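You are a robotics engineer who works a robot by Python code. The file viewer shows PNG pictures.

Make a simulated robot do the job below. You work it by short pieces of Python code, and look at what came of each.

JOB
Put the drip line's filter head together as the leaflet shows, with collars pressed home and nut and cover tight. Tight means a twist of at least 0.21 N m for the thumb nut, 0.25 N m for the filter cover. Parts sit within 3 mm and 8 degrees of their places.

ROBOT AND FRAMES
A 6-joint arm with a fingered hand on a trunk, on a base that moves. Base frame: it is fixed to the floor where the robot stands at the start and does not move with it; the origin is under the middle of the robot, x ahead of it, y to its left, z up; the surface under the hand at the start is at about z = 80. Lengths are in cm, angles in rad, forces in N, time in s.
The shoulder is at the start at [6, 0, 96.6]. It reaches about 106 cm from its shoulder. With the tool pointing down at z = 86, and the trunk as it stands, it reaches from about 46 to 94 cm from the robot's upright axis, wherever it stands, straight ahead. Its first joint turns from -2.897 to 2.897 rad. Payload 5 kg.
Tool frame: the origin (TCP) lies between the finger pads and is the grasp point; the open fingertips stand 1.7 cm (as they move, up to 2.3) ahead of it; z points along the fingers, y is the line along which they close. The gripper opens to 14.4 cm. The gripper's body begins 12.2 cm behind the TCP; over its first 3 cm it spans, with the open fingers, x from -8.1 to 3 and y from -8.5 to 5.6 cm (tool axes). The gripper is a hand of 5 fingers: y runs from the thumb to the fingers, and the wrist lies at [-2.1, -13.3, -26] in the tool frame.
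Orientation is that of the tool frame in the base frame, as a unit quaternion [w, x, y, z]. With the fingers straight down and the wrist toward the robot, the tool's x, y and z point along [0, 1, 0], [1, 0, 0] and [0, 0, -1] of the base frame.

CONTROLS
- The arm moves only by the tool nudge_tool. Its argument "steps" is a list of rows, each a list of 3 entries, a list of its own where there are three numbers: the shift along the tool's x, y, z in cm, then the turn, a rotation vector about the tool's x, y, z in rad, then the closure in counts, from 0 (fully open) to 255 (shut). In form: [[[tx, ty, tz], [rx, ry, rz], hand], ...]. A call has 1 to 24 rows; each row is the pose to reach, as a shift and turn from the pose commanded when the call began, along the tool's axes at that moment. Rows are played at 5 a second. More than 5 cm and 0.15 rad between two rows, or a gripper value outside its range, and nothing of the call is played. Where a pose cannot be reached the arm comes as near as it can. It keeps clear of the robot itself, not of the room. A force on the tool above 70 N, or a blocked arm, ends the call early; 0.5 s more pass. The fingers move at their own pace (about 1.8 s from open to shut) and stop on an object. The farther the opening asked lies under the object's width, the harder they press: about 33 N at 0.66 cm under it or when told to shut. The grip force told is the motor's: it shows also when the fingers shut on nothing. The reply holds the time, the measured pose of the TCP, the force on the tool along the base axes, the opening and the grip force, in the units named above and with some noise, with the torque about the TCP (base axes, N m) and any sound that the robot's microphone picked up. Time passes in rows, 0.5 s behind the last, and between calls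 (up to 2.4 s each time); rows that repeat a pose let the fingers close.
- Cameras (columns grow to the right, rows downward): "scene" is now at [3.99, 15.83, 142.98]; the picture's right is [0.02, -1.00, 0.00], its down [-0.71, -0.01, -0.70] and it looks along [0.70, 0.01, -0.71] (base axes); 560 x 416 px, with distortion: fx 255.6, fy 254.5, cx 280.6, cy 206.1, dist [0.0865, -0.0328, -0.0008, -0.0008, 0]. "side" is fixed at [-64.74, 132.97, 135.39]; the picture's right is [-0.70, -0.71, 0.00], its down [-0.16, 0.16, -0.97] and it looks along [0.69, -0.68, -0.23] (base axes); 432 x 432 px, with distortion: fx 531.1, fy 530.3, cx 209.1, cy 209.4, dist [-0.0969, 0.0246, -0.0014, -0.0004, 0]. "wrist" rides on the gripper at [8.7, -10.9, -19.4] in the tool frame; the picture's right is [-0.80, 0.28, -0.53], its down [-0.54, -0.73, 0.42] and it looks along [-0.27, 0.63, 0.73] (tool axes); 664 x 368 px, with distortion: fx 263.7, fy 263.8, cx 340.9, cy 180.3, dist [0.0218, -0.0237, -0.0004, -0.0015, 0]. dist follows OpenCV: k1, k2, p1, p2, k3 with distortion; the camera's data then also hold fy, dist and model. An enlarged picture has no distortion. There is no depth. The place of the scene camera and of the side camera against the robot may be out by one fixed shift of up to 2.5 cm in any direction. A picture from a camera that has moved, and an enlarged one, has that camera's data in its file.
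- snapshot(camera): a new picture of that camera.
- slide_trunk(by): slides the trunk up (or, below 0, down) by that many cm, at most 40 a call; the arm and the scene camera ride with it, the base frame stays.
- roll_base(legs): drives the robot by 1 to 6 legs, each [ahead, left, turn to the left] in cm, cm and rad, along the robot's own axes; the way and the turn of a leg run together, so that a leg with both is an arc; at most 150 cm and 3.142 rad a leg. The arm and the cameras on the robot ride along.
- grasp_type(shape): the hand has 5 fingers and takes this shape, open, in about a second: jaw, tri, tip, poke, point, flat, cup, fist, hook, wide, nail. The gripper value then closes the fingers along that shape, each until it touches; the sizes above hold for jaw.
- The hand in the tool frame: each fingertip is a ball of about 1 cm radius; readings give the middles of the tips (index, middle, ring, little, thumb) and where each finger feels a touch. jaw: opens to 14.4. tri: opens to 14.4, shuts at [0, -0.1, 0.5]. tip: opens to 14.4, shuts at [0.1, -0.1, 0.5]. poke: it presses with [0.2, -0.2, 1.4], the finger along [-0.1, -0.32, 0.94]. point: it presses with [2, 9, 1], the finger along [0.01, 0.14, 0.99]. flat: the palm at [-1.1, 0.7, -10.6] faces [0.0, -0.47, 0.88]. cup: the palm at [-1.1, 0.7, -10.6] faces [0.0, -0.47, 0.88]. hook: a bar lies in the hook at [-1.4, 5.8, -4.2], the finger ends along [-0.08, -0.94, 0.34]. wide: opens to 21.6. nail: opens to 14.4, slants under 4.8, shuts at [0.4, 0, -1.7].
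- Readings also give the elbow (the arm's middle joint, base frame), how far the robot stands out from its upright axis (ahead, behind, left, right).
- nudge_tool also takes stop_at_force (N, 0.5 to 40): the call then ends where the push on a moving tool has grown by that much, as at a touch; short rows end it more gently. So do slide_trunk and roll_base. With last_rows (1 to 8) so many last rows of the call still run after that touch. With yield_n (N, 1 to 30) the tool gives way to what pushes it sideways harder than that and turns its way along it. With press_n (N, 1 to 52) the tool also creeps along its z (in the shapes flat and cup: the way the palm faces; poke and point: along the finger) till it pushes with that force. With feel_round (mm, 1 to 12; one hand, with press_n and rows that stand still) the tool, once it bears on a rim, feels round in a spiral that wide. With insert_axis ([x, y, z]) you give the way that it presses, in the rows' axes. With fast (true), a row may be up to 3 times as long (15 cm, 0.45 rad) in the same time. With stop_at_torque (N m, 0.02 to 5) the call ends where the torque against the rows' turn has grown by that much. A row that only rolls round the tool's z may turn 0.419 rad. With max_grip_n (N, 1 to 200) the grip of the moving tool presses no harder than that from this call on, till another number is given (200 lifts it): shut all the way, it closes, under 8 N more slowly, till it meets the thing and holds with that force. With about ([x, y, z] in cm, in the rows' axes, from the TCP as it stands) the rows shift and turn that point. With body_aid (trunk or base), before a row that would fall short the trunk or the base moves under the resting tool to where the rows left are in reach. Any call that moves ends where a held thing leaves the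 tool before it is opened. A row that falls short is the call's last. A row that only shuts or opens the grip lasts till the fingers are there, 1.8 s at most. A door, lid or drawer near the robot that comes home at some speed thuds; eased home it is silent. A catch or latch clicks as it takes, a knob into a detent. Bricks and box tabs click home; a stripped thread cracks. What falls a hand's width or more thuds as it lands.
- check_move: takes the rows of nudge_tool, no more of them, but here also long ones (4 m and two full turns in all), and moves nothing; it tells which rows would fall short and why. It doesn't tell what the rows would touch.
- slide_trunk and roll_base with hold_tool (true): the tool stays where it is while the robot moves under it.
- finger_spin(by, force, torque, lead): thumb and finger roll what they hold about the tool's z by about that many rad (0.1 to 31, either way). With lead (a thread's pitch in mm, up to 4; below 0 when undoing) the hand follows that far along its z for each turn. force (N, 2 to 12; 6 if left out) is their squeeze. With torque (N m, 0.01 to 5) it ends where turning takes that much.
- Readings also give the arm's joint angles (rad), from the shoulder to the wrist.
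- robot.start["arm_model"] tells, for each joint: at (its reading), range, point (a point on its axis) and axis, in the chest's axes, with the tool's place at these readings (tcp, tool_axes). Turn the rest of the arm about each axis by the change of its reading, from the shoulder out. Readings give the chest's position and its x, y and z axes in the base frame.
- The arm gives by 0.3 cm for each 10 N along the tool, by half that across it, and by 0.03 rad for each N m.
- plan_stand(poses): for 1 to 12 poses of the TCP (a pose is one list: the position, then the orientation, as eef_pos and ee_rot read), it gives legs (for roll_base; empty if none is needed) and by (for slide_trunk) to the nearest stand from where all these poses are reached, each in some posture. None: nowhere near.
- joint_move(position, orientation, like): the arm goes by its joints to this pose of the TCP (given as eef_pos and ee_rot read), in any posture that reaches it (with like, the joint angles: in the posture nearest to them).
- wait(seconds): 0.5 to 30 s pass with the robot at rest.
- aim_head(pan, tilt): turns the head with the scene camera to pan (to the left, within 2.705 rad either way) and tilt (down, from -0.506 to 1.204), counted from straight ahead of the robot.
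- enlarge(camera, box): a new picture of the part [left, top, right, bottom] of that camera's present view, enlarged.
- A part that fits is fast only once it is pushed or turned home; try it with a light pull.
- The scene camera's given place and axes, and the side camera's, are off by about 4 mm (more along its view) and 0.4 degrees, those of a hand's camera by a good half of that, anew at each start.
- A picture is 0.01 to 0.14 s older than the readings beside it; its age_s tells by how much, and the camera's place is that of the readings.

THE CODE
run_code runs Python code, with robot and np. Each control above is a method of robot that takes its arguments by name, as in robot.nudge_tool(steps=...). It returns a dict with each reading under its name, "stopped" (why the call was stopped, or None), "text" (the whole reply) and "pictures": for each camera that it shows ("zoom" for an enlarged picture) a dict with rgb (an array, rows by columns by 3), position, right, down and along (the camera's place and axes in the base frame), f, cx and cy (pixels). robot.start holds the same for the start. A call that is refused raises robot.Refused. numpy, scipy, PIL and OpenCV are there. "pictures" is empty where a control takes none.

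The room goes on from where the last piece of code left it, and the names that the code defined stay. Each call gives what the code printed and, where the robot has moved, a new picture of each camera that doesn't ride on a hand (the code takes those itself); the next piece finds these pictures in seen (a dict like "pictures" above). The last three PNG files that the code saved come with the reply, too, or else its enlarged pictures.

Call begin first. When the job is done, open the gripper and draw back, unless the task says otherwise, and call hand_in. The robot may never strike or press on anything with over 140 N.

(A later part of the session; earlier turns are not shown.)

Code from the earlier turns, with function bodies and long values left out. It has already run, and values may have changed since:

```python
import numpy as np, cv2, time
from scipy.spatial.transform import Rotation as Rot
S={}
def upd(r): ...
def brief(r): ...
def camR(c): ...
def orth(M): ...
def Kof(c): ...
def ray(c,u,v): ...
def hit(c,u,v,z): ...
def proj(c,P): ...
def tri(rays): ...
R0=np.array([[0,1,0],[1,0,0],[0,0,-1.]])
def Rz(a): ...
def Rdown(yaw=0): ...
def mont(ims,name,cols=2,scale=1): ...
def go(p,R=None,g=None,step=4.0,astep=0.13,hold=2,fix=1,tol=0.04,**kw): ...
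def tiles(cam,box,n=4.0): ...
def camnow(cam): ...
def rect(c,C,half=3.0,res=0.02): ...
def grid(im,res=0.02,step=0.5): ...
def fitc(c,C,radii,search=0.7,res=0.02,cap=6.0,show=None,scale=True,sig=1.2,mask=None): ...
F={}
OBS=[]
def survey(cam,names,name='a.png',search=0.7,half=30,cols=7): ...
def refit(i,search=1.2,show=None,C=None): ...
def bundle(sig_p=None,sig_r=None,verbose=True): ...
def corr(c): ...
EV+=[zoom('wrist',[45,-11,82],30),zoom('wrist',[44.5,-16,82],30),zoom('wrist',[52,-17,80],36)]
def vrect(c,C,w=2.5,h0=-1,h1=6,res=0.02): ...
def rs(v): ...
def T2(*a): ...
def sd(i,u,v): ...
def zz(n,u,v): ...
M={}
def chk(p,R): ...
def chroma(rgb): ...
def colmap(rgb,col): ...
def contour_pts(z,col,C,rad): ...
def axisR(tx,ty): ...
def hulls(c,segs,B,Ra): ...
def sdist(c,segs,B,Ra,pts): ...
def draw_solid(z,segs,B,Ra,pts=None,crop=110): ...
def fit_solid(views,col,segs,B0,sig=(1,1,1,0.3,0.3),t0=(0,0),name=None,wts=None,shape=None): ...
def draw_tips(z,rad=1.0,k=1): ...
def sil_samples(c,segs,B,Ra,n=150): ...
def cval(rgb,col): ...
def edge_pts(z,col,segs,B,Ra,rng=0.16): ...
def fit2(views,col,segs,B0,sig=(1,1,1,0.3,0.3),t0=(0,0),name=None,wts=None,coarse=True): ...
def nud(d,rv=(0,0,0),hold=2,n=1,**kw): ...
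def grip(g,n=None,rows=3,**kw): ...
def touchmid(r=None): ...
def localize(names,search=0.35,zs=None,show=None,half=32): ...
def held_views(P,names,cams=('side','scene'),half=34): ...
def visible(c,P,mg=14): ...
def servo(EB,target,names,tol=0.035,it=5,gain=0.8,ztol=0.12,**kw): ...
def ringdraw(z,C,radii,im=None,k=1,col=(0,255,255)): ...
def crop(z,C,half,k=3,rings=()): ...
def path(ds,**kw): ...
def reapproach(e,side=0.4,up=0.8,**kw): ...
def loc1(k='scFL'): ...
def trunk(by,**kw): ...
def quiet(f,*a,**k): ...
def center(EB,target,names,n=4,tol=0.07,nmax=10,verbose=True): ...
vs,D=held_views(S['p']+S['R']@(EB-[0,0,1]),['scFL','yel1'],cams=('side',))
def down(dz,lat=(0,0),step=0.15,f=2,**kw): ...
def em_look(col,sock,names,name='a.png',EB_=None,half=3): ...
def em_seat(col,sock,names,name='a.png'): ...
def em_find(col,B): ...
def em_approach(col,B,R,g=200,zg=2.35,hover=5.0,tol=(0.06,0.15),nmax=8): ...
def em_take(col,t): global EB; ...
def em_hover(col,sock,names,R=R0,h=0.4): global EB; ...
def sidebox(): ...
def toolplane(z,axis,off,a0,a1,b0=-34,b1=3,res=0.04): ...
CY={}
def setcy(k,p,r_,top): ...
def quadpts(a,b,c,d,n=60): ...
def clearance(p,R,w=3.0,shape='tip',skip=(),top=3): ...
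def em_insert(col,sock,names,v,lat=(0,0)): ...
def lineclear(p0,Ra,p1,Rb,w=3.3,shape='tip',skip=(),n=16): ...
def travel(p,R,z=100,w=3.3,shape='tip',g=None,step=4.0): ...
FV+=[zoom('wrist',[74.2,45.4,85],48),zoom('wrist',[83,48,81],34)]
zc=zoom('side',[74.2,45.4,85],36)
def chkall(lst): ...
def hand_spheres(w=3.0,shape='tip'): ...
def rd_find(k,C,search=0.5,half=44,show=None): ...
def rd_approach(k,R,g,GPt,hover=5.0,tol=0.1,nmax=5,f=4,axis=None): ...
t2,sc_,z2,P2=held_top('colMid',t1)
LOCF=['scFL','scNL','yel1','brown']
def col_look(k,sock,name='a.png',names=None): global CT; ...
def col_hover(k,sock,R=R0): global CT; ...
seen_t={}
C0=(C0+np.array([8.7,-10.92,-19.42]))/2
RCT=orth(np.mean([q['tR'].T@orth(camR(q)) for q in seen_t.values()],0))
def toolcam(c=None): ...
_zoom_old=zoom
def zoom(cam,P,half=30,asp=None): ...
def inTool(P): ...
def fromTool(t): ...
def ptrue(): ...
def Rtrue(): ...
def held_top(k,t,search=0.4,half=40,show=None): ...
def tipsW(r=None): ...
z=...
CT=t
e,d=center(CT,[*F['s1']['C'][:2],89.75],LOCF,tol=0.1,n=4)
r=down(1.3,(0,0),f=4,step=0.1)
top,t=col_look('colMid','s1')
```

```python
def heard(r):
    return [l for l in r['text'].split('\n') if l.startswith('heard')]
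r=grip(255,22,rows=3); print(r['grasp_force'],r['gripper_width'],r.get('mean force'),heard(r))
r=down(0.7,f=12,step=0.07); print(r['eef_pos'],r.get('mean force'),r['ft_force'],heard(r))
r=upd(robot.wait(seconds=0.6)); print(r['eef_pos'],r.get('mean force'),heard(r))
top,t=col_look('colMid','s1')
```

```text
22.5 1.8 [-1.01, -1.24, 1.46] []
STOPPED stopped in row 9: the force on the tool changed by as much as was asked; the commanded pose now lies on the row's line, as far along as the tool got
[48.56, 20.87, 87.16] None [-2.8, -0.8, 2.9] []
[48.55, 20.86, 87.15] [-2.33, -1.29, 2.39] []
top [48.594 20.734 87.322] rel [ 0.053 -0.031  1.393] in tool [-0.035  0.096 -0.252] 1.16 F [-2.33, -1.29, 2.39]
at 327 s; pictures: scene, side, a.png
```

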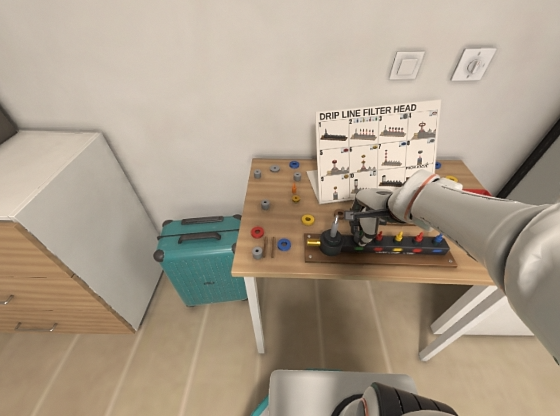

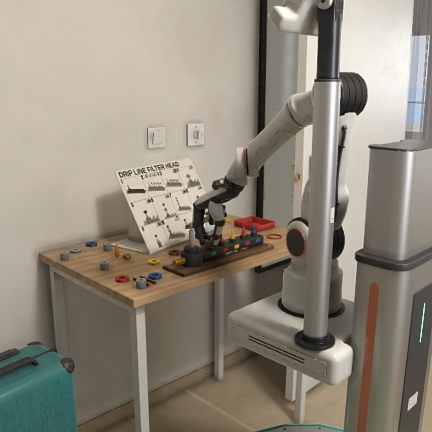

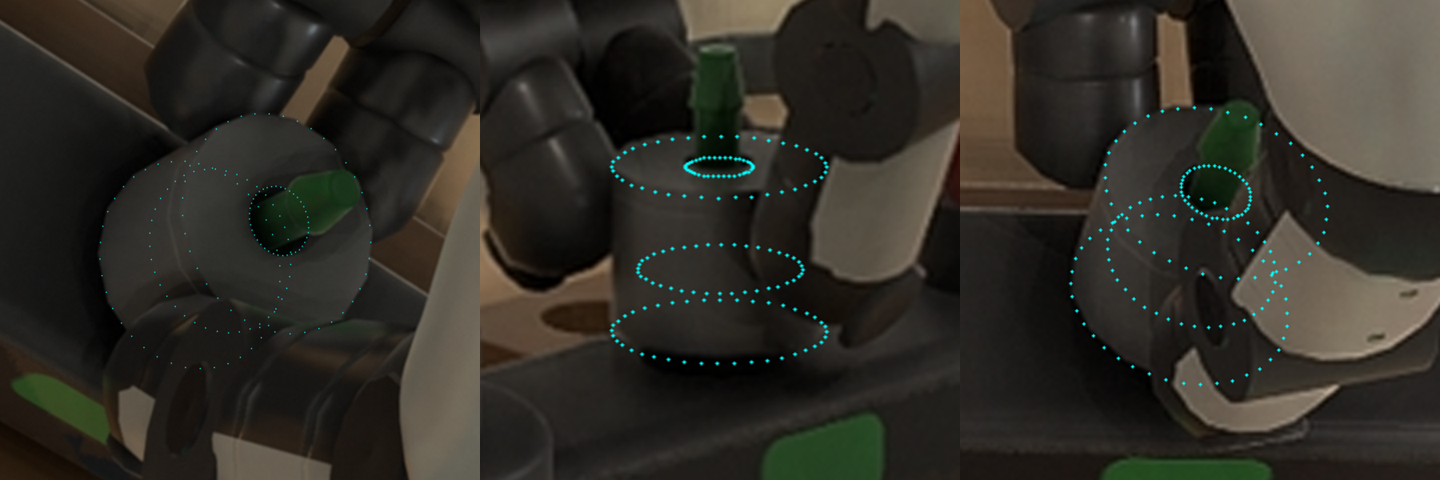

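```python
r=path([[0,0,0]]*8,press_n=18); print(r['eef_pos'],r.get('mean force'),r['ft_force'],heard(r),r.get('touch'))
top,t=col_look('colMid','s1',name='b.png')
r=path([[0,0,0.1*i] for i in range(1,6)]+[[0,0,0.5]]*3); print(r['eef_pos'],r.get('mean force'),heard(r))
for i in range(4):
    if r['mean force'][2]<-2.5: break
    r=path([[0,0,0.08]]*4); print(r['eef_pos'],r.get('mean force'),heard(r))
top,t=col_look('colMid','s1')
```

```text
[48.6, 20.73, 86.86] [-4.44, 0.03, 15.67] [-5.5, 1.7, 18.2] [] [[0.82, 1.2, 0.47], [-0.93, 1.12, 0.39], None, None, [0.2, -1.42, 0.43]]
top [48.696 20.666 87.14 ] rel [ 0.154 -0.099  1.211] in tool [-0.099  0.11  -0.252] 1.17 F [-4.44, 0.03, 15.67]
[48.64, 20.75, 86.96] [-2.26, -0.34, 5.85] []
[48.64, 20.75, 86.96] [-2.35, -0.46, 5.54] []
[48.63, 20.75, 86.97] [-2.11, -0.96, 3.65] []
[48.63, 20.75, 86.97] [-1.83, -0.81, 3.8] []
[48.63, 20.75, 86.99] [-1.55, -1.42, 1.48] []
top [48.644 20.698 87.262] rel [ 0.102 -0.067  1.333] in tool [-0.072  0.094 -0.252] 1.2 F [-1.55, -1.42, 1.48]
at 334 s; pictures: scene, side, b.png, a.png
```

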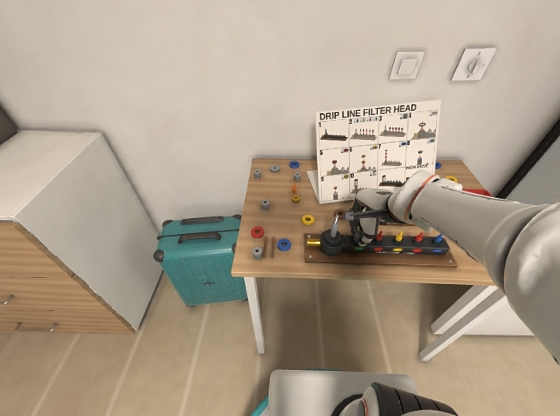

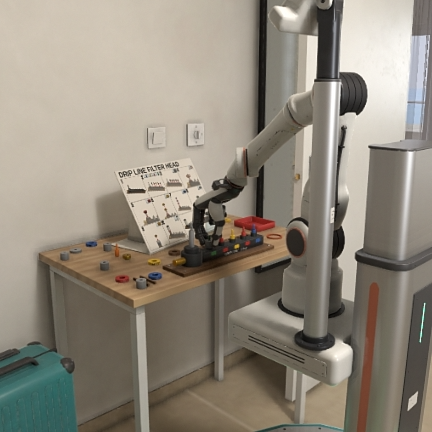

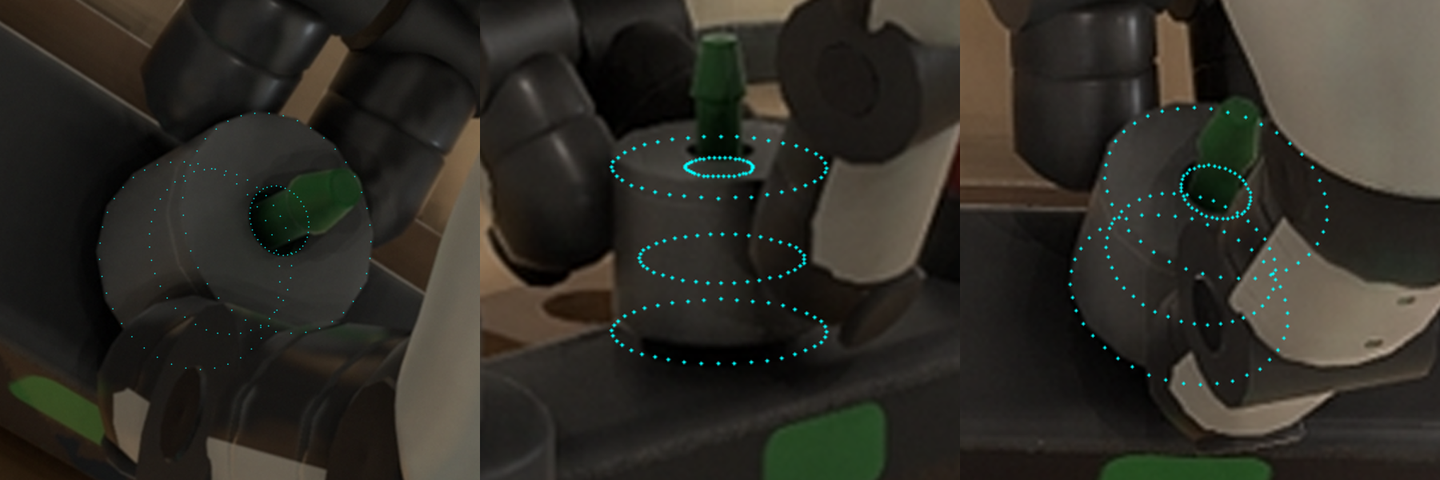

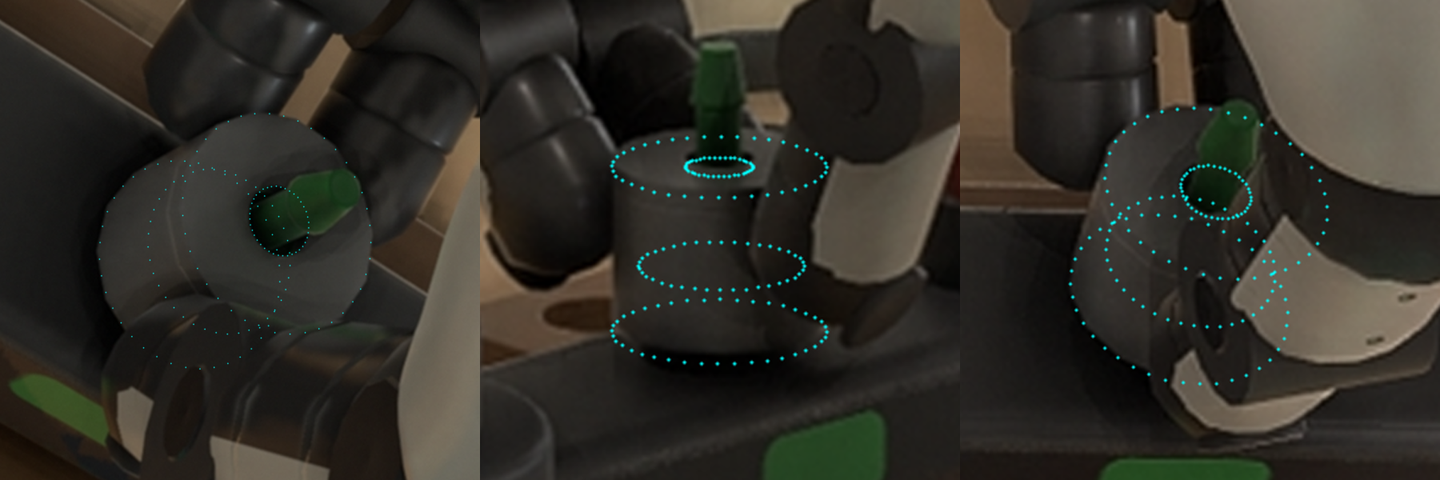

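```python
for i in range(6):
    r=path([[0,0,0.1]]*4); print(r['eef_pos'],r.get('mean force'),heard(r))
    if r['mean force'][2]<-2.5: break
top,t=col_look('colMid','s1')
r=path([[0,0,-0.15]]*3); print(r['eef_pos'],r.get('mean force'))
r=grip(178,rows=3); r=nud([0,0,5],n=5)
def col_seat(sock,name='b.png'):
    C=np.array([*F[sock]['C'][:2],87.37]); z=zoom('wrist',C,40); z['D']=quiet(localize,LOCF); zs_=zoom('side',C,36); zc=zoom('scene',C,35)
    rs_=[]
    for q in (z,zs_,zc):
        P,_,sc_=fitc(q,C,[0.45,1.43],search=0.5,scale=False); o=corr(q)['position']; rs_.append((o,(P-o)/np.linalg.norm(P-o))); print(q['cam'],P-C,round(sc_,2))
    mont([crop(q,C-[0,0,1],3.2,rings=[(C,[.45,1.43])]) for q in (z,zs_,zc)],name,3,0.8)
col_seat('s1')
```

```text
[48.62, 20.76, 87.01] [-0.94, -1.34, -1.34] []
[48.55, 20.81, 87.07] [1.69, -1.8, -4.41] []
top [48.618 20.721 87.308] rel [ 0.076 -0.044  1.38 ] in tool [-0.047  0.107 -0.252] 1.16 F [1.69, -1.8, -4.41]
[48.54, 20.81, 87.06] [-1.14, -1.73, -0.05]
wrist [0.023 0.007 0.   ] 1.24
side [ 0.171 -0.133  0.   ] 0.96
scene [ 0.079 -0.025  0.   ] 0.8
at 340 s; pictures: scene, side, a.png, b.png
```

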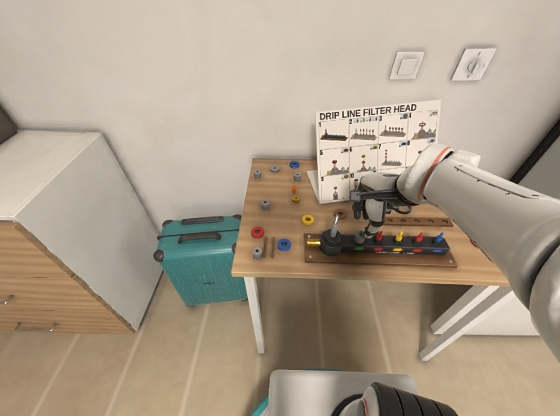

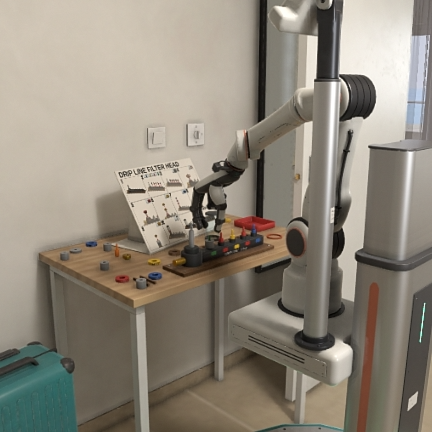

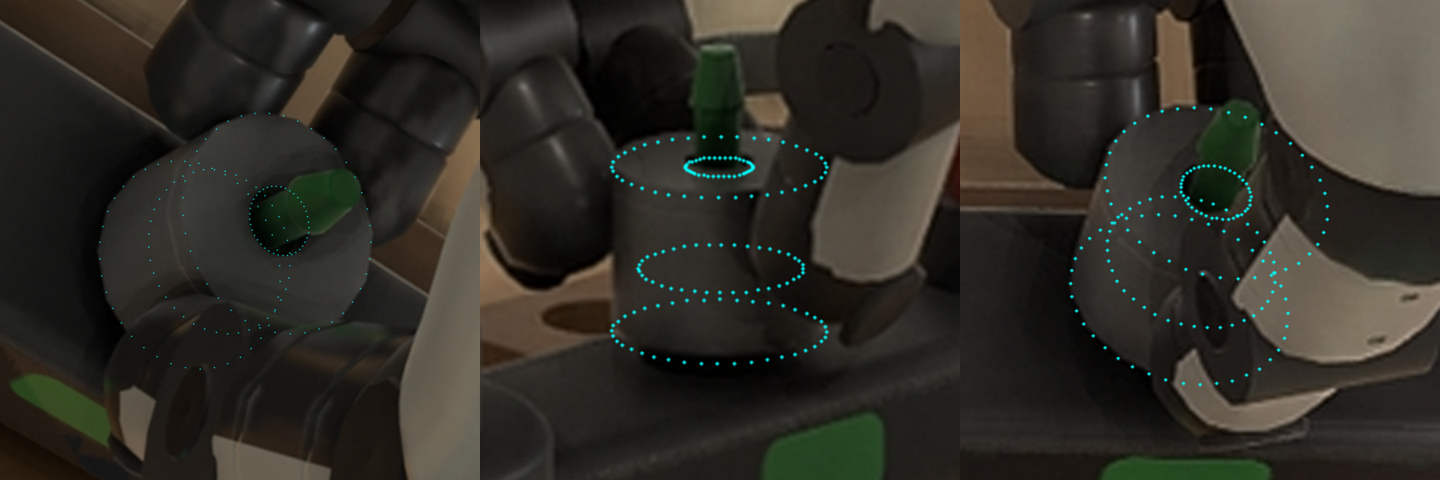

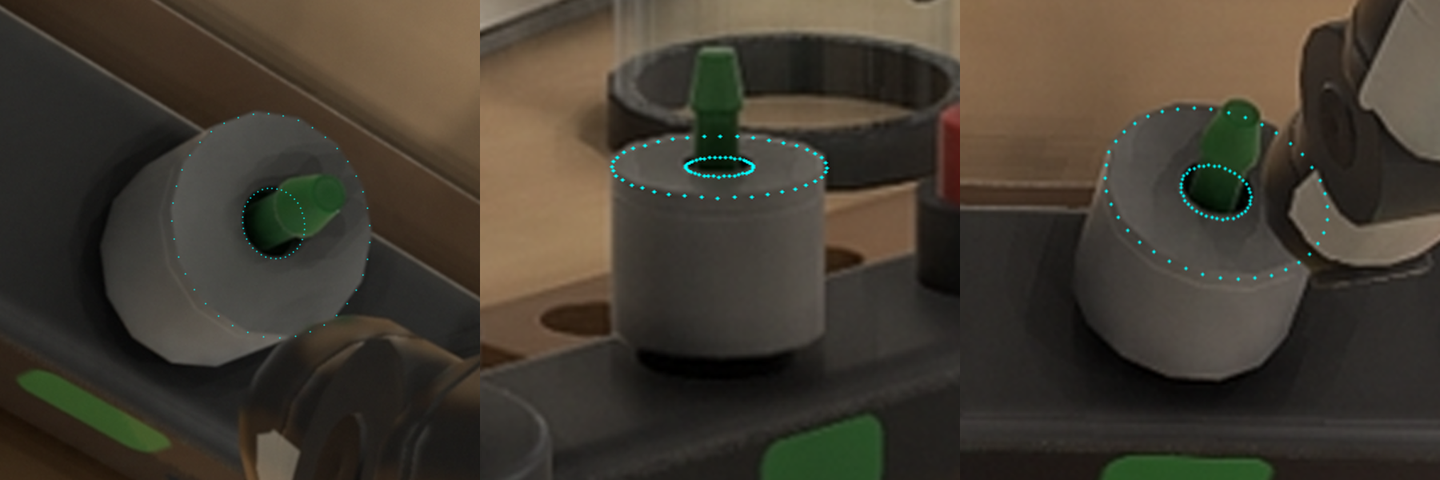

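```python
def rd_take(k,t,n=8,lift=3,axis=None):
    global CT
    r=grip(255,n,rows=5); print('grip',r['gripper_width'],r['grasp_force'],r.get('touch'))
    tc=r.get('touch') or [None]*5
    assert tc[4] is not None and (tc[0] is not None or tc[1] is not None)
    t1,sc_,z,P=held_top(k,t)
    r=nud(np.array([0,0,1.] if axis is None else axis)*lift,n=4); CY.pop(k,None)
    t2,sc_,z2,P2=held_top(k,t1); print('held',t1,t2,round(sc_,2),r.get('touch')); CT=t2
    mont([dict(rgb=ringdraw(z2,P2,F[k]['radii'])),zoom('side',S['p'],36)],'c.png',2)
    return t2
def col_fit(k,sock,d):
    r=down(1.3,d[:2],f=2); 
    top,t=col_look(k,sock)
    if r['stopped'] or top[2]>88.7: print('NOT THROUGH'); return False
    r=down(1.35,(F[sock]['C']-top)[:2]*0.3,f=4,step=0.1); print(r['eef_pos'],r.get('mean force'),heard(r)); sn=heard(r)
    top,t=col_look(k,sock)
    if top[2]>87.65: print('NOT DOWN'); return False
    r=grip(255,20,rows=3); sn+=heard(r)
    r=path([[0,0,0]]*6,press_n=13); print('press',r['eef_pos'],r.get('mean force'),heard(r)); sn+=heard(r)
    r=path([[0,0,0.1*i] for i in range(1,6)]+[[0,0,0.5]]*3); print(r['eef_pos'],r.get('mean force'),heard(r))
    for i in range(8):
        if r['mean force'][2]<-2.2: break
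        r=path([[0,0,0.09]]*4); print(r['eef_pos'],r.get('mean force'),heard(r))
    if r['mean force'][2]>-2.2: print('NOT FAST',sn); return False
    r=path([[0,0,-0.12]]*3)
    r=grip(178,rows=3); r=nud([0,0,5],n=5); col_seat(sock); print('sounds',sn); return True
def col_hover(k,sock,R=R0):
    global CT
    C=F[sock]['C']
    r=travel(C-R@CT,R,z=100.5,shape='tri')
    r=go([*(C-R@CT)[:2],91.9+CT[2]],R,fix=0,step=2.5)
    t,sc_,z,P=held_top(k,CT); print('CT',CT,'->',t,sc_); CT=t
    quiet(localize,LOCF); e=np.array([*C[:2],91.9])-(ptrue()+Rtrue()@CT); print('e',e)
    r=down(2.1-e[2]*0.5,e[:2]*0.7,step=0.4,f=2)
    if r['stopped']: col_look(k,sock); return None
    e,d=center(CT,[*C[:2],89.75],LOCF,tol=0.1,n=3)
    col_look(k,sock); return d
GC=[-0.03,0.05,-0.2]
r=travel(F['colMidL']['C'],Rdown(-0.1),z=100.5,shape='tri',g=178)
t=rd_approach('colMidL',Rdown(-0.1),178,GC)
if t is not None:
    rd_take('colMidL',t); d=col_hover('colMidL','s2')
```

```text
hover [66.174 48.278 82.382] [ 0.051 -0.062  0.   ] 1.29
 in tool [-0.094  0.13  -0.061] 1.24
grip 1.96 8.1 [[0.92, 1.13, 0.61], [-1.07, 1.23, 0.51], None, None, [-0.35, -1.34, 0.36]]
held [-0.198  0.122 -0.061] [-0.203  0.124 -0.061] 1.22 [[0.91, 1.1, 0.53], [-0.97, 1.35, 0.45], None, None, [-0.25, -1.27, 0.41]]
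CT [-0.203  0.124 -0.061] -> [-0.198  0.15  -0.061] 1.2981477397217285
e [-0.028  0.05  -0.272]
 err [-0.03  0.   -0.09] mean-err [-0.03  0.   -0.09]
 err [ 0.058 -0.069  0.017] mean-err [ 0.029 -0.034  0.008]
 err [-0.     0.008 -0.085] mean-err [-0.     0.003 -0.028]
top [48.408 15.555 89.836] rel [-0.058 -0.007  3.899] in tool [-0.197  0.092 -0.061] 1.33 F [0.3, 0.1, -0.3]
at 362 s; pictures: scene, side, c.png, a.png
```

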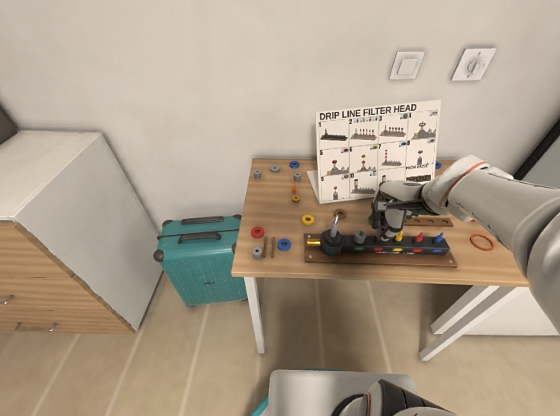

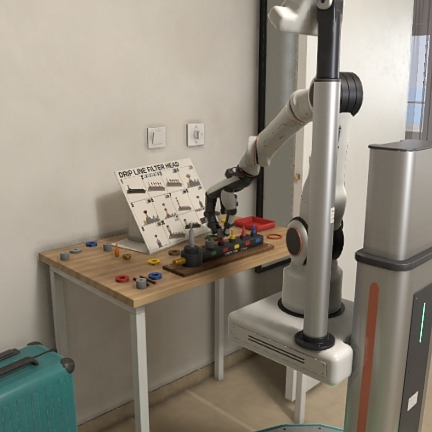

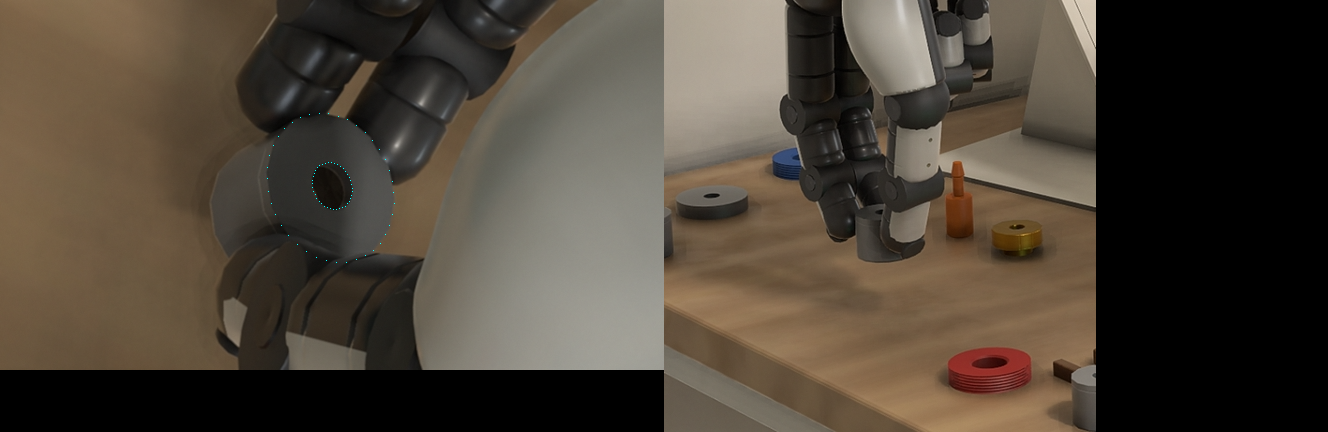

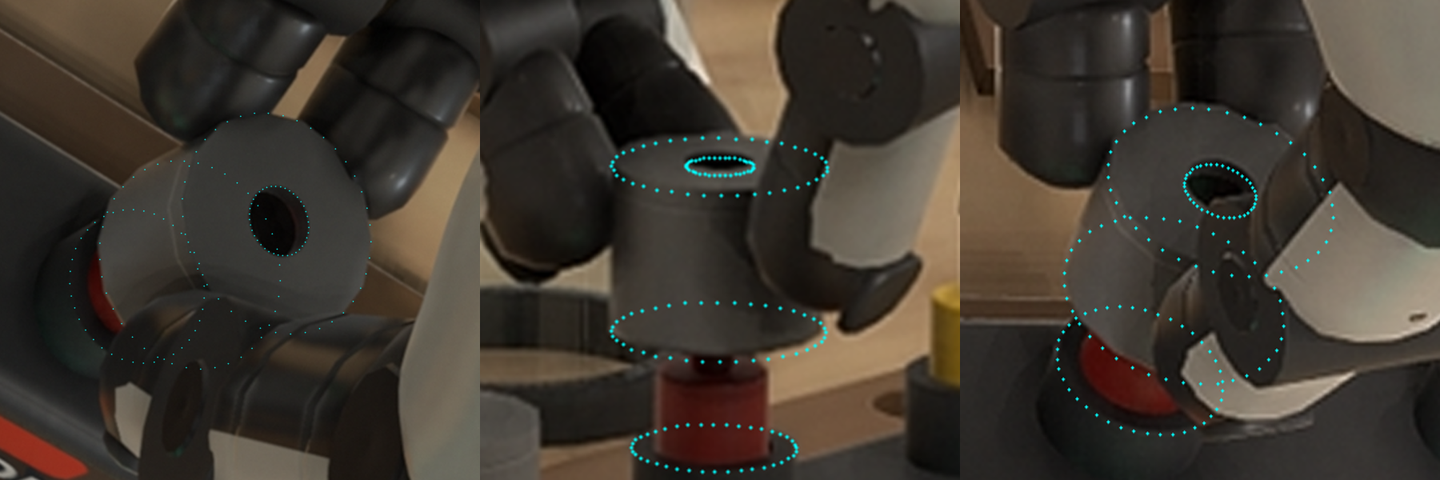

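```python
col_fit('colMidL','s2',np.array([0.06,-0.01,0]))
```

```text
top [48.468 15.681 88.522] rel [0.002 0.119 2.585] in tool [-0.203  0.09  -0.061] 1.26 F [0.04, 0.18, 0.07]
[48.34, 15.65, 87.23] [-0.26, -0.01, 0.7] []
top [48.498 15.541 87.267] rel [ 0.032 -0.021  1.331] in tool [-0.192  0.115 -0.061] 1.15 F [-0.26, -0.01, 0.7]
press [48.51, 15.78, 87.02] [-1.19, 1.0, 10.95] ['heard: snap']
[48.35, 15.74, 87.23] [-1.39, 0.26, 5.47] []
[48.33, 15.74, 87.25] [0.55, 0.27, 3.64] []
[48.31, 15.75, 87.26] [2.01, -0.36, 0.98] []
[48.33, 15.76, 87.28] [0.77, -0.74, -0.72] []
[48.51, 15.8, 87.23] [0.81, -0.36, -2.65] []
wrist [ 0.019 -0.018  0.   ] 1.26
side [ 0.153 -0.153  0.   ] 0.93
scene [ 0.092 -0.025  0.   ] 1.04
sounds ['heard: snap']
at 379 s; pictures: scene, side, a.png, b.png
```

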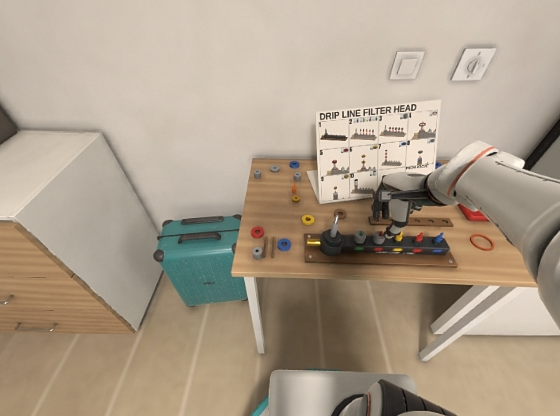

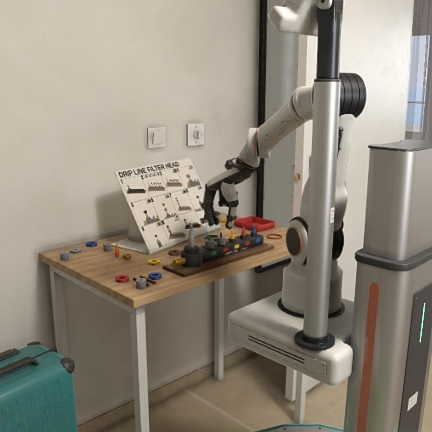

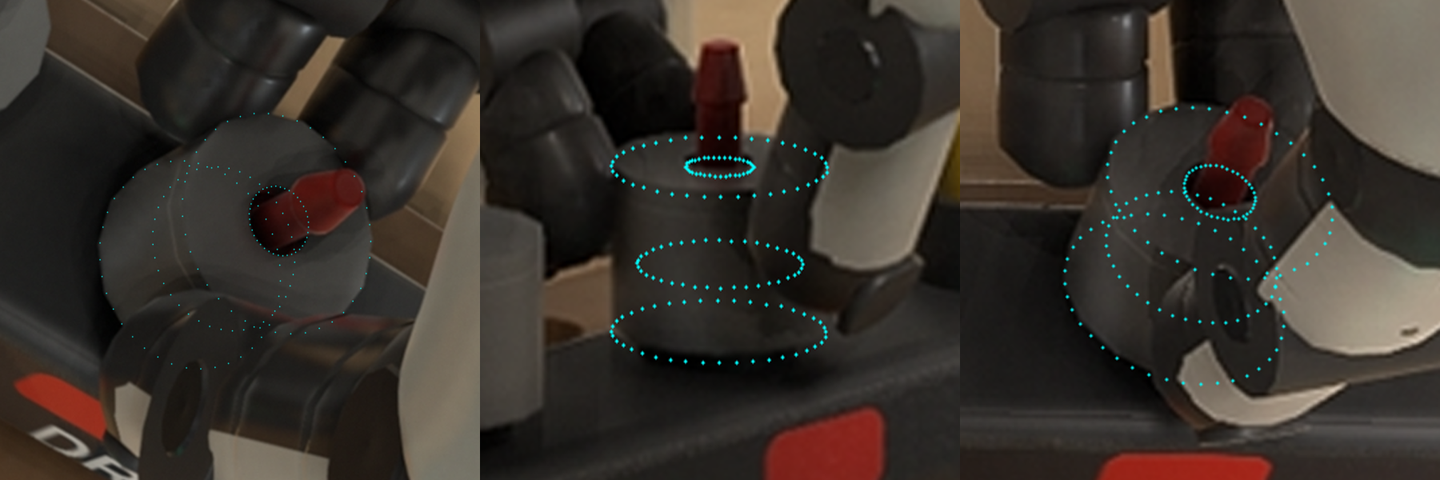

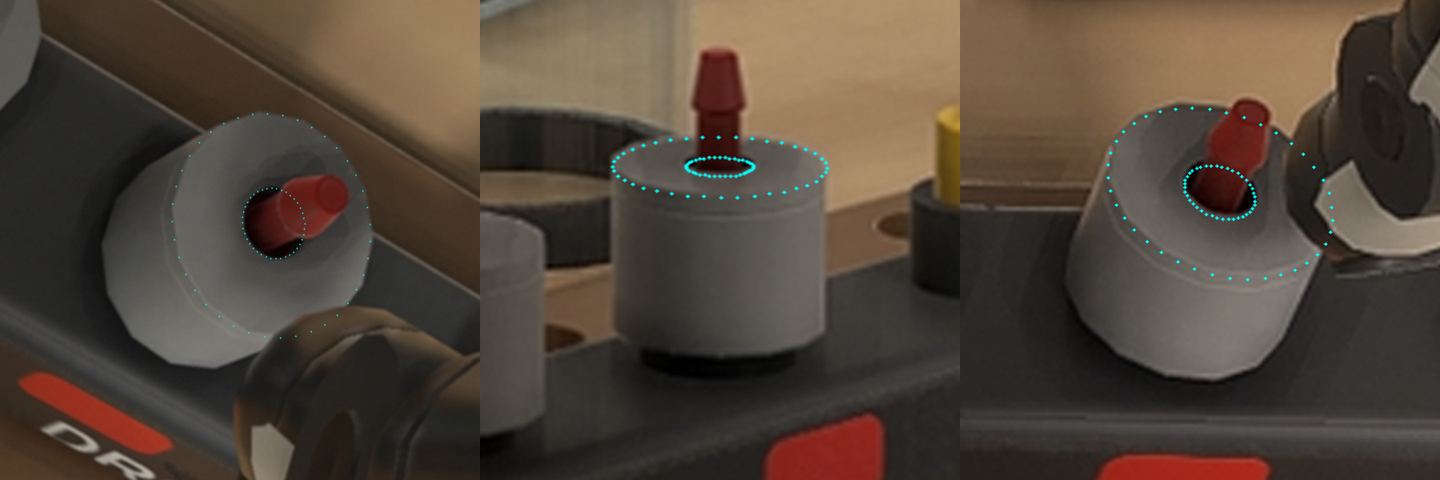

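```python
F['colFarL']=dict(C=M['colFarL'].copy(),radii=[0.45,1.43]); yaw=0.25
p=[*F['colFarL']['C'][:2],82.2]; print(lineclear([*p[:2],97],Rdown(yaw),p,Rdown(yaw),4.5,'tri',skip=('colFarL',)),chk(p,Rdown(yaw)).split('\n')[0])
r=travel([62,48],Rdown(yaw),z=100.5,shape='tri',w=4.5); r=go([*p[:2],93],Rdown(yaw),fix=0)
t=rd_approach('colFarL',Rdown(yaw),178,GC)
if t is not None:
    rd_take('colFarL',t); go([*p[:2],91],fix=0,hold=0); go([62,48,100.5],R0,fix=0,hold=0); d=col_hover('colFarL','s3')
```

```text
('plate', 3.3) every row is in reach
hover [83.302 52.358 82.38 ] [ 0.132 -0.042  0.   ] 1.29
 in tool [ 0.013  0.119 -0.251] 1.3
grip 1.78 7.0 [[0.64, 1.04, 0.56], [-0.68, 1.22, 0.63], None, None, [0.08, -1.36, 0.41]]
held [-0.1   -0.109 -0.251] [-0.114 -0.114 -0.251] 1.22 [[0.64, 1.13, 0.57], [-0.61, 1.15, 0.58], None, None, [0.08, -1.37, 0.42]]
CT [-0.114 -0.114 -0.251] -> [-0.094 -0.014 -0.251] 1.253988471125023
e [-0.074 -0.011 -0.006]
 err [0.02  0.001 0.023] mean-err [0.02  0.001 0.023]
 err [-0.091  0.009 -0.009] mean-err [-0.046  0.004 -0.005]
 err [-0.058  0.004 -0.041] mean-err [-0.019  0.001 -0.014]
top [48.448 10.355 89.788] rel [ 0.066 -0.005  3.841] in tool [-0.095 -0.006 -0.251] 1.34 F [-0.2, -0.2, -1.3]
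at 404 s; pictures: scene, side, c.png, a.png
```

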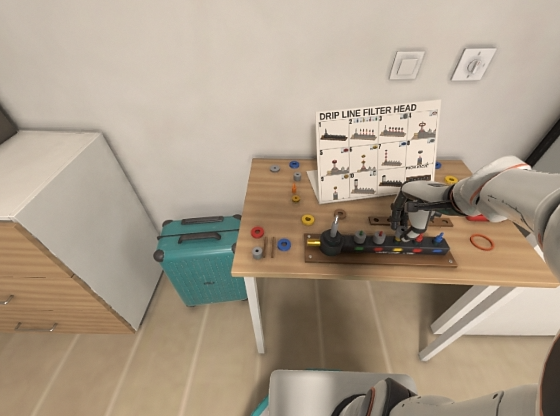

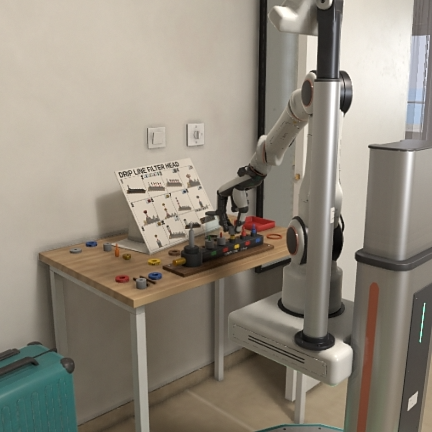

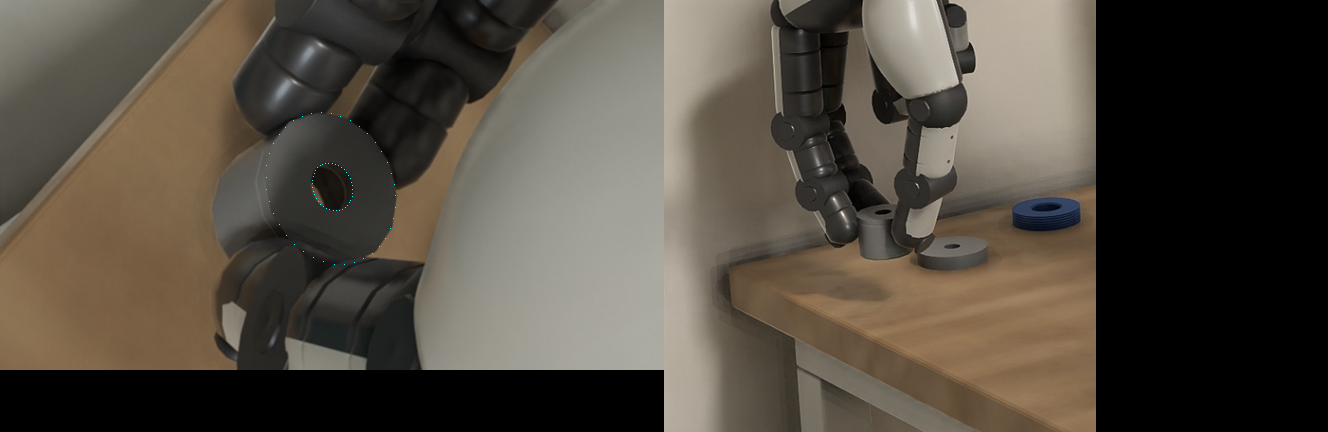

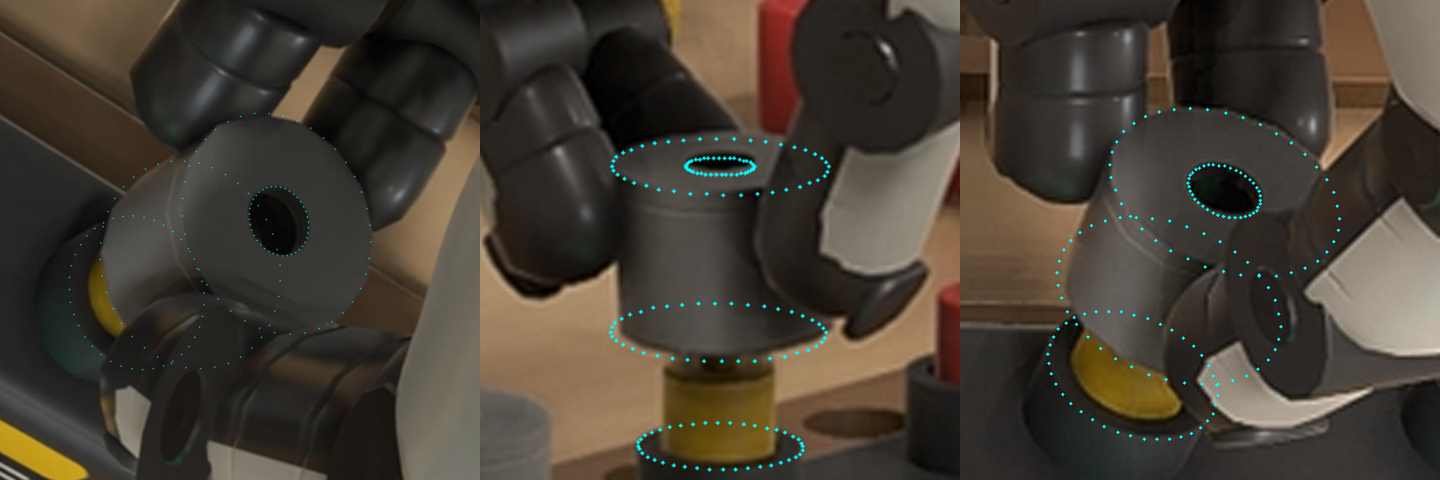

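```python
col_fit('colFarL','s3',np.array([0.04,0.02,0]))
```

```text
top [48.461 10.4   88.435] rel [0.079 0.04  2.488] in tool [-0.09  -0.021 -0.251] 1.26 F [0.21, -0.39, -0.1]
STOPPED stopped in row 15: the force on the tool changed by as much as was asked; the commanded pose now lies on the row's line, as far along as the tool got
[48.42, 10.57, 87.05] None ['heard: snap']
top [48.449 10.303 87.317] rel [ 0.066 -0.056  1.37 ] in tool [-0.14  -0.035 -0.252] 1.21 F [0.9, 0.2, 2.9]
press [48.43, 10.42, 86.97] [-2.53, 0.55, 11.07] []
[48.35, 10.51, 87.05] [-0.86, -2.3, 2.85] []
[48.33, 10.55, 87.08] [0.88, -0.61, 1.61] []
[48.43, 10.59, 86.99] [-0.24, -0.23, -1.01] []
[48.44, 10.59, 87.01] [-1.38, -0.21, -4.24] []
wrist [0.012 0.006 0.   ] 1.22
side [ 0.158 -0.152  0.   ] 0.82
scene [ 0.053 -0.03   0.   ] 1.23
sounds ['heard: snap']
at 421 s; pictures: scene, side, a.png, b.png
```

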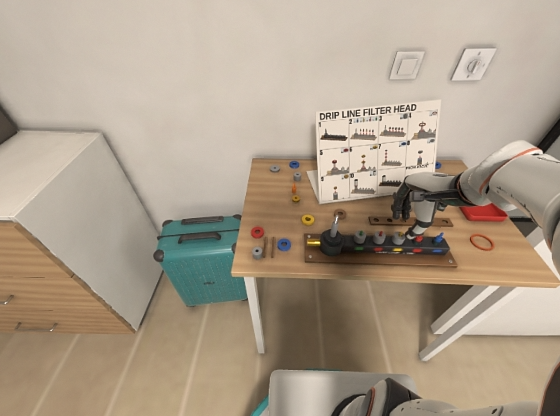

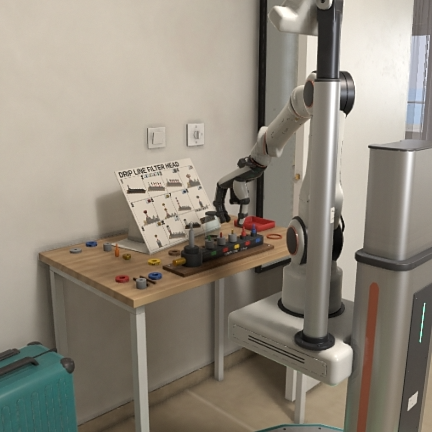

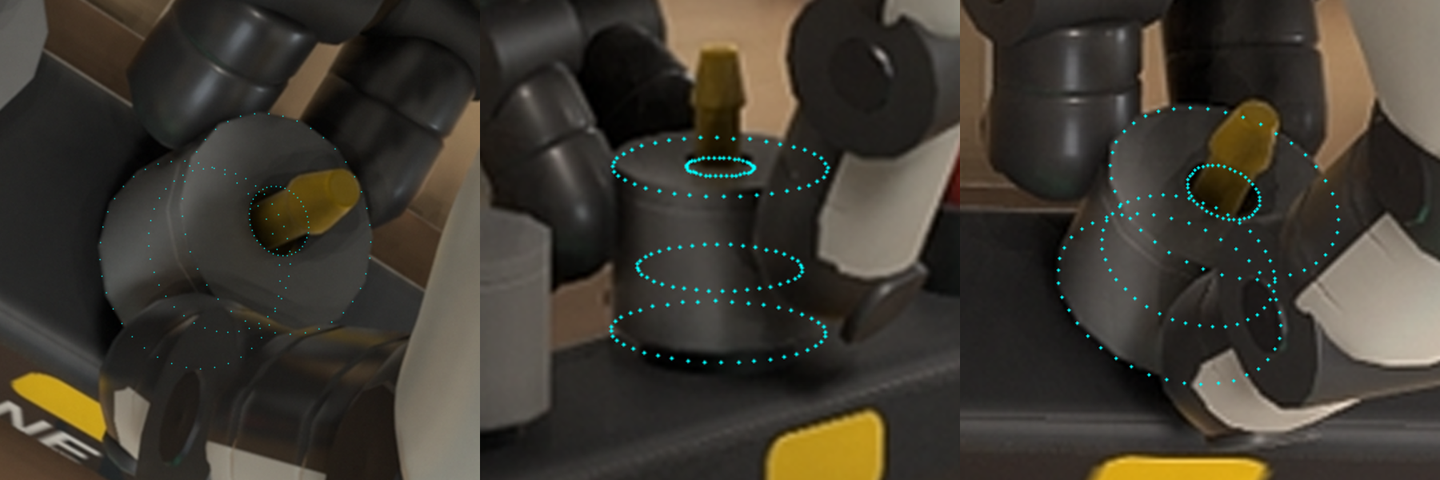

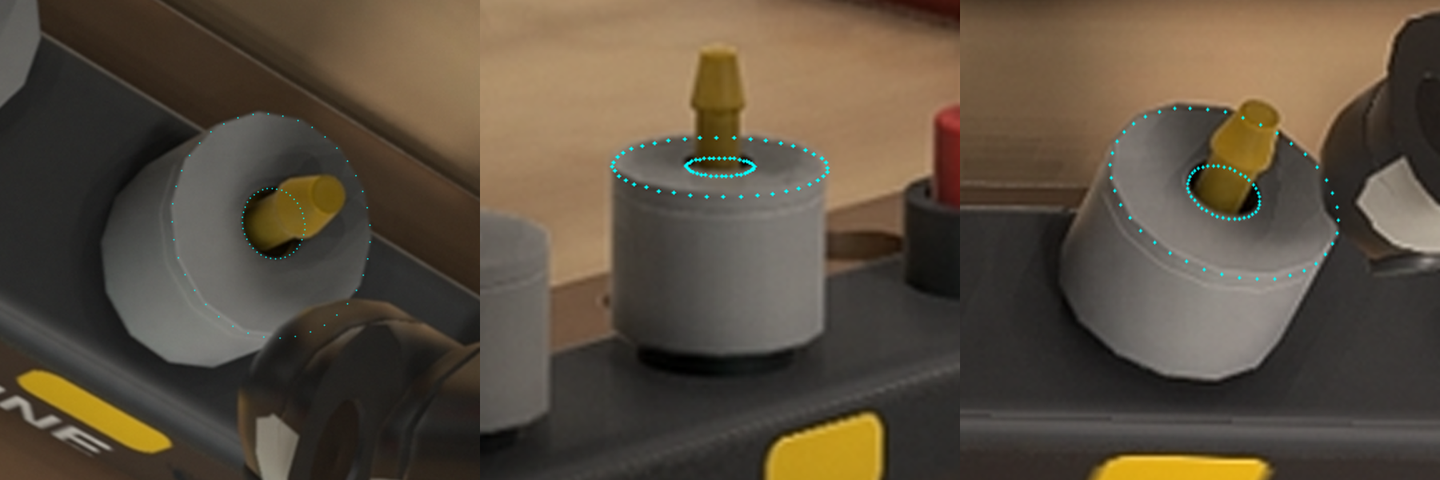

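```python
yaw=0.45; p=[*F['colNear']['C'][:2],82.3]; print(clearance(p,Rdown(yaw),4.3,'tri',skip=('colNear',)),chk(p,Rdown(yaw)).split('\n')[0])
r=travel(p,Rdown(yaw),z=100.5,shape='tri',w=4.5); r=go([*p[:2],90],Rdown(yaw),fix=0)
t=rd_approach('colNear',Rdown(yaw),178,[-0.03,0.05,-0.1])
if t is not None:
    rd_take('colNear',t); d=col_hover('colNear','s4')
```

```text
[('strip_0_0', 1.0), ('strip_0_9', 1.1), ('strip_0_8', 1.2)] every row is in reach
hover [46.294 49.5   82.368] [0.118 0.012 0.   ] 1.5
 in tool [ 0.059  0.114 -0.086] 1.62
grip 2.0 6.6 [[0.7, 1.17, 0.49], [-0.71, 1.3, 0.63], None, None, [-0.03, -1.28, 0.38]]
held [-0.022  0.055 -0.086] [ 0.004  0.051 -0.086] 1.2 [[0.76, 1.19, 0.57], [-0.65, 1.32, 0.59], None, None, [-0.09, -1.27, 0.43]]
CT [ 0.004  0.051 -0.086] -> [ 0.03   0.098 -0.086] 1.2877293247449226
e [ 0.103  0.098 -0.049]
 err [ 0.073 -0.058  0.005] mean-err [ 0.073 -0.058  0.005]
 err [-0.054 -0.013  0.026] mean-err [-0.027 -0.007  0.013]
 err [0.008 0.033 0.087] mean-err [0.003 0.011 0.029]
top [48.236  5.057 89.662] rel [-0.064 -0.1    3.712] in tool [-0.037  0.044 -0.086] 1.38 F [0.5, -0.2, 0.3]
at 442 s; pictures: scene, side, c.png, a.png
```

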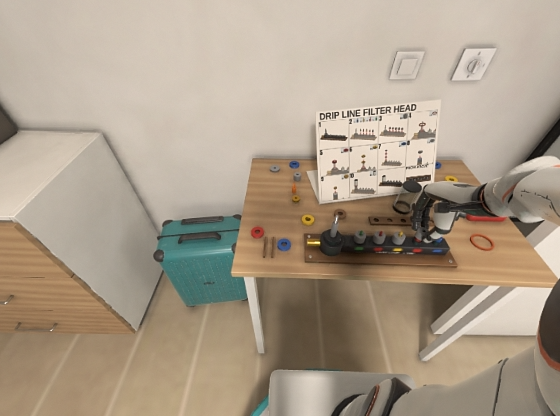

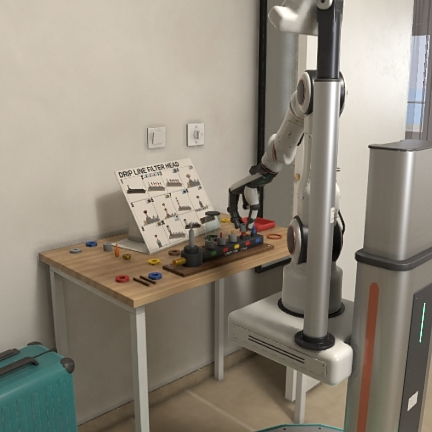

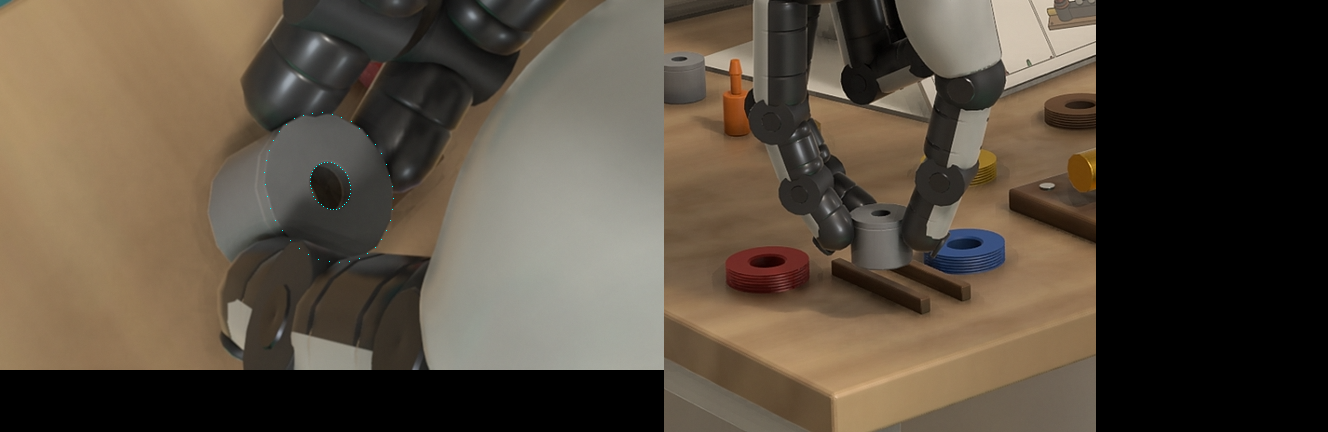

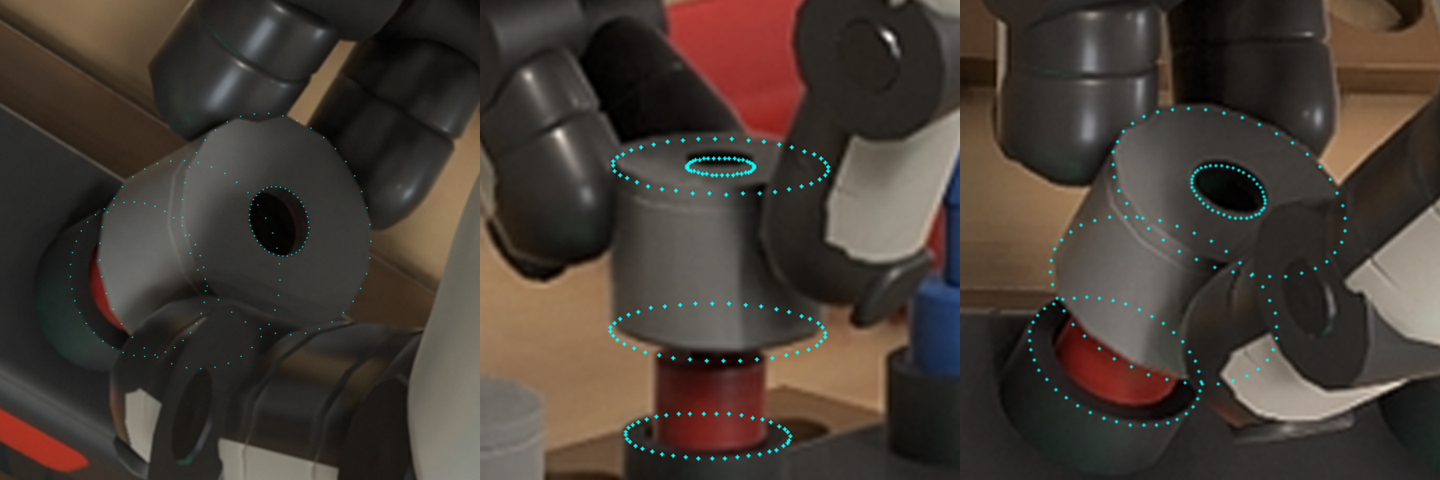

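```python
col_fit('colNear','s4',np.array([0.085,0.08,0]))
```

```text
top [48.345  5.162 88.373] rel [0.045 0.006 2.423] in tool [-0.039  0.047 -0.086] 1.2 F [-0.15, -0.3, 0.03]
STOPPED stopped in row 7: the force on the tool changed by as much as was asked; the commanded pose now lies on the row's line, as far along as the tool got
[48.38, 5.39, 87.91] None []
top [48.482  5.226 88.061] rel [0.182 0.07  2.111] in tool [-0.005  0.119 -0.086] 0.96 F [-1.1, -0.4, 1.1]
NOT DOWN
at 446 s; pictures: scene, side, a.png
```

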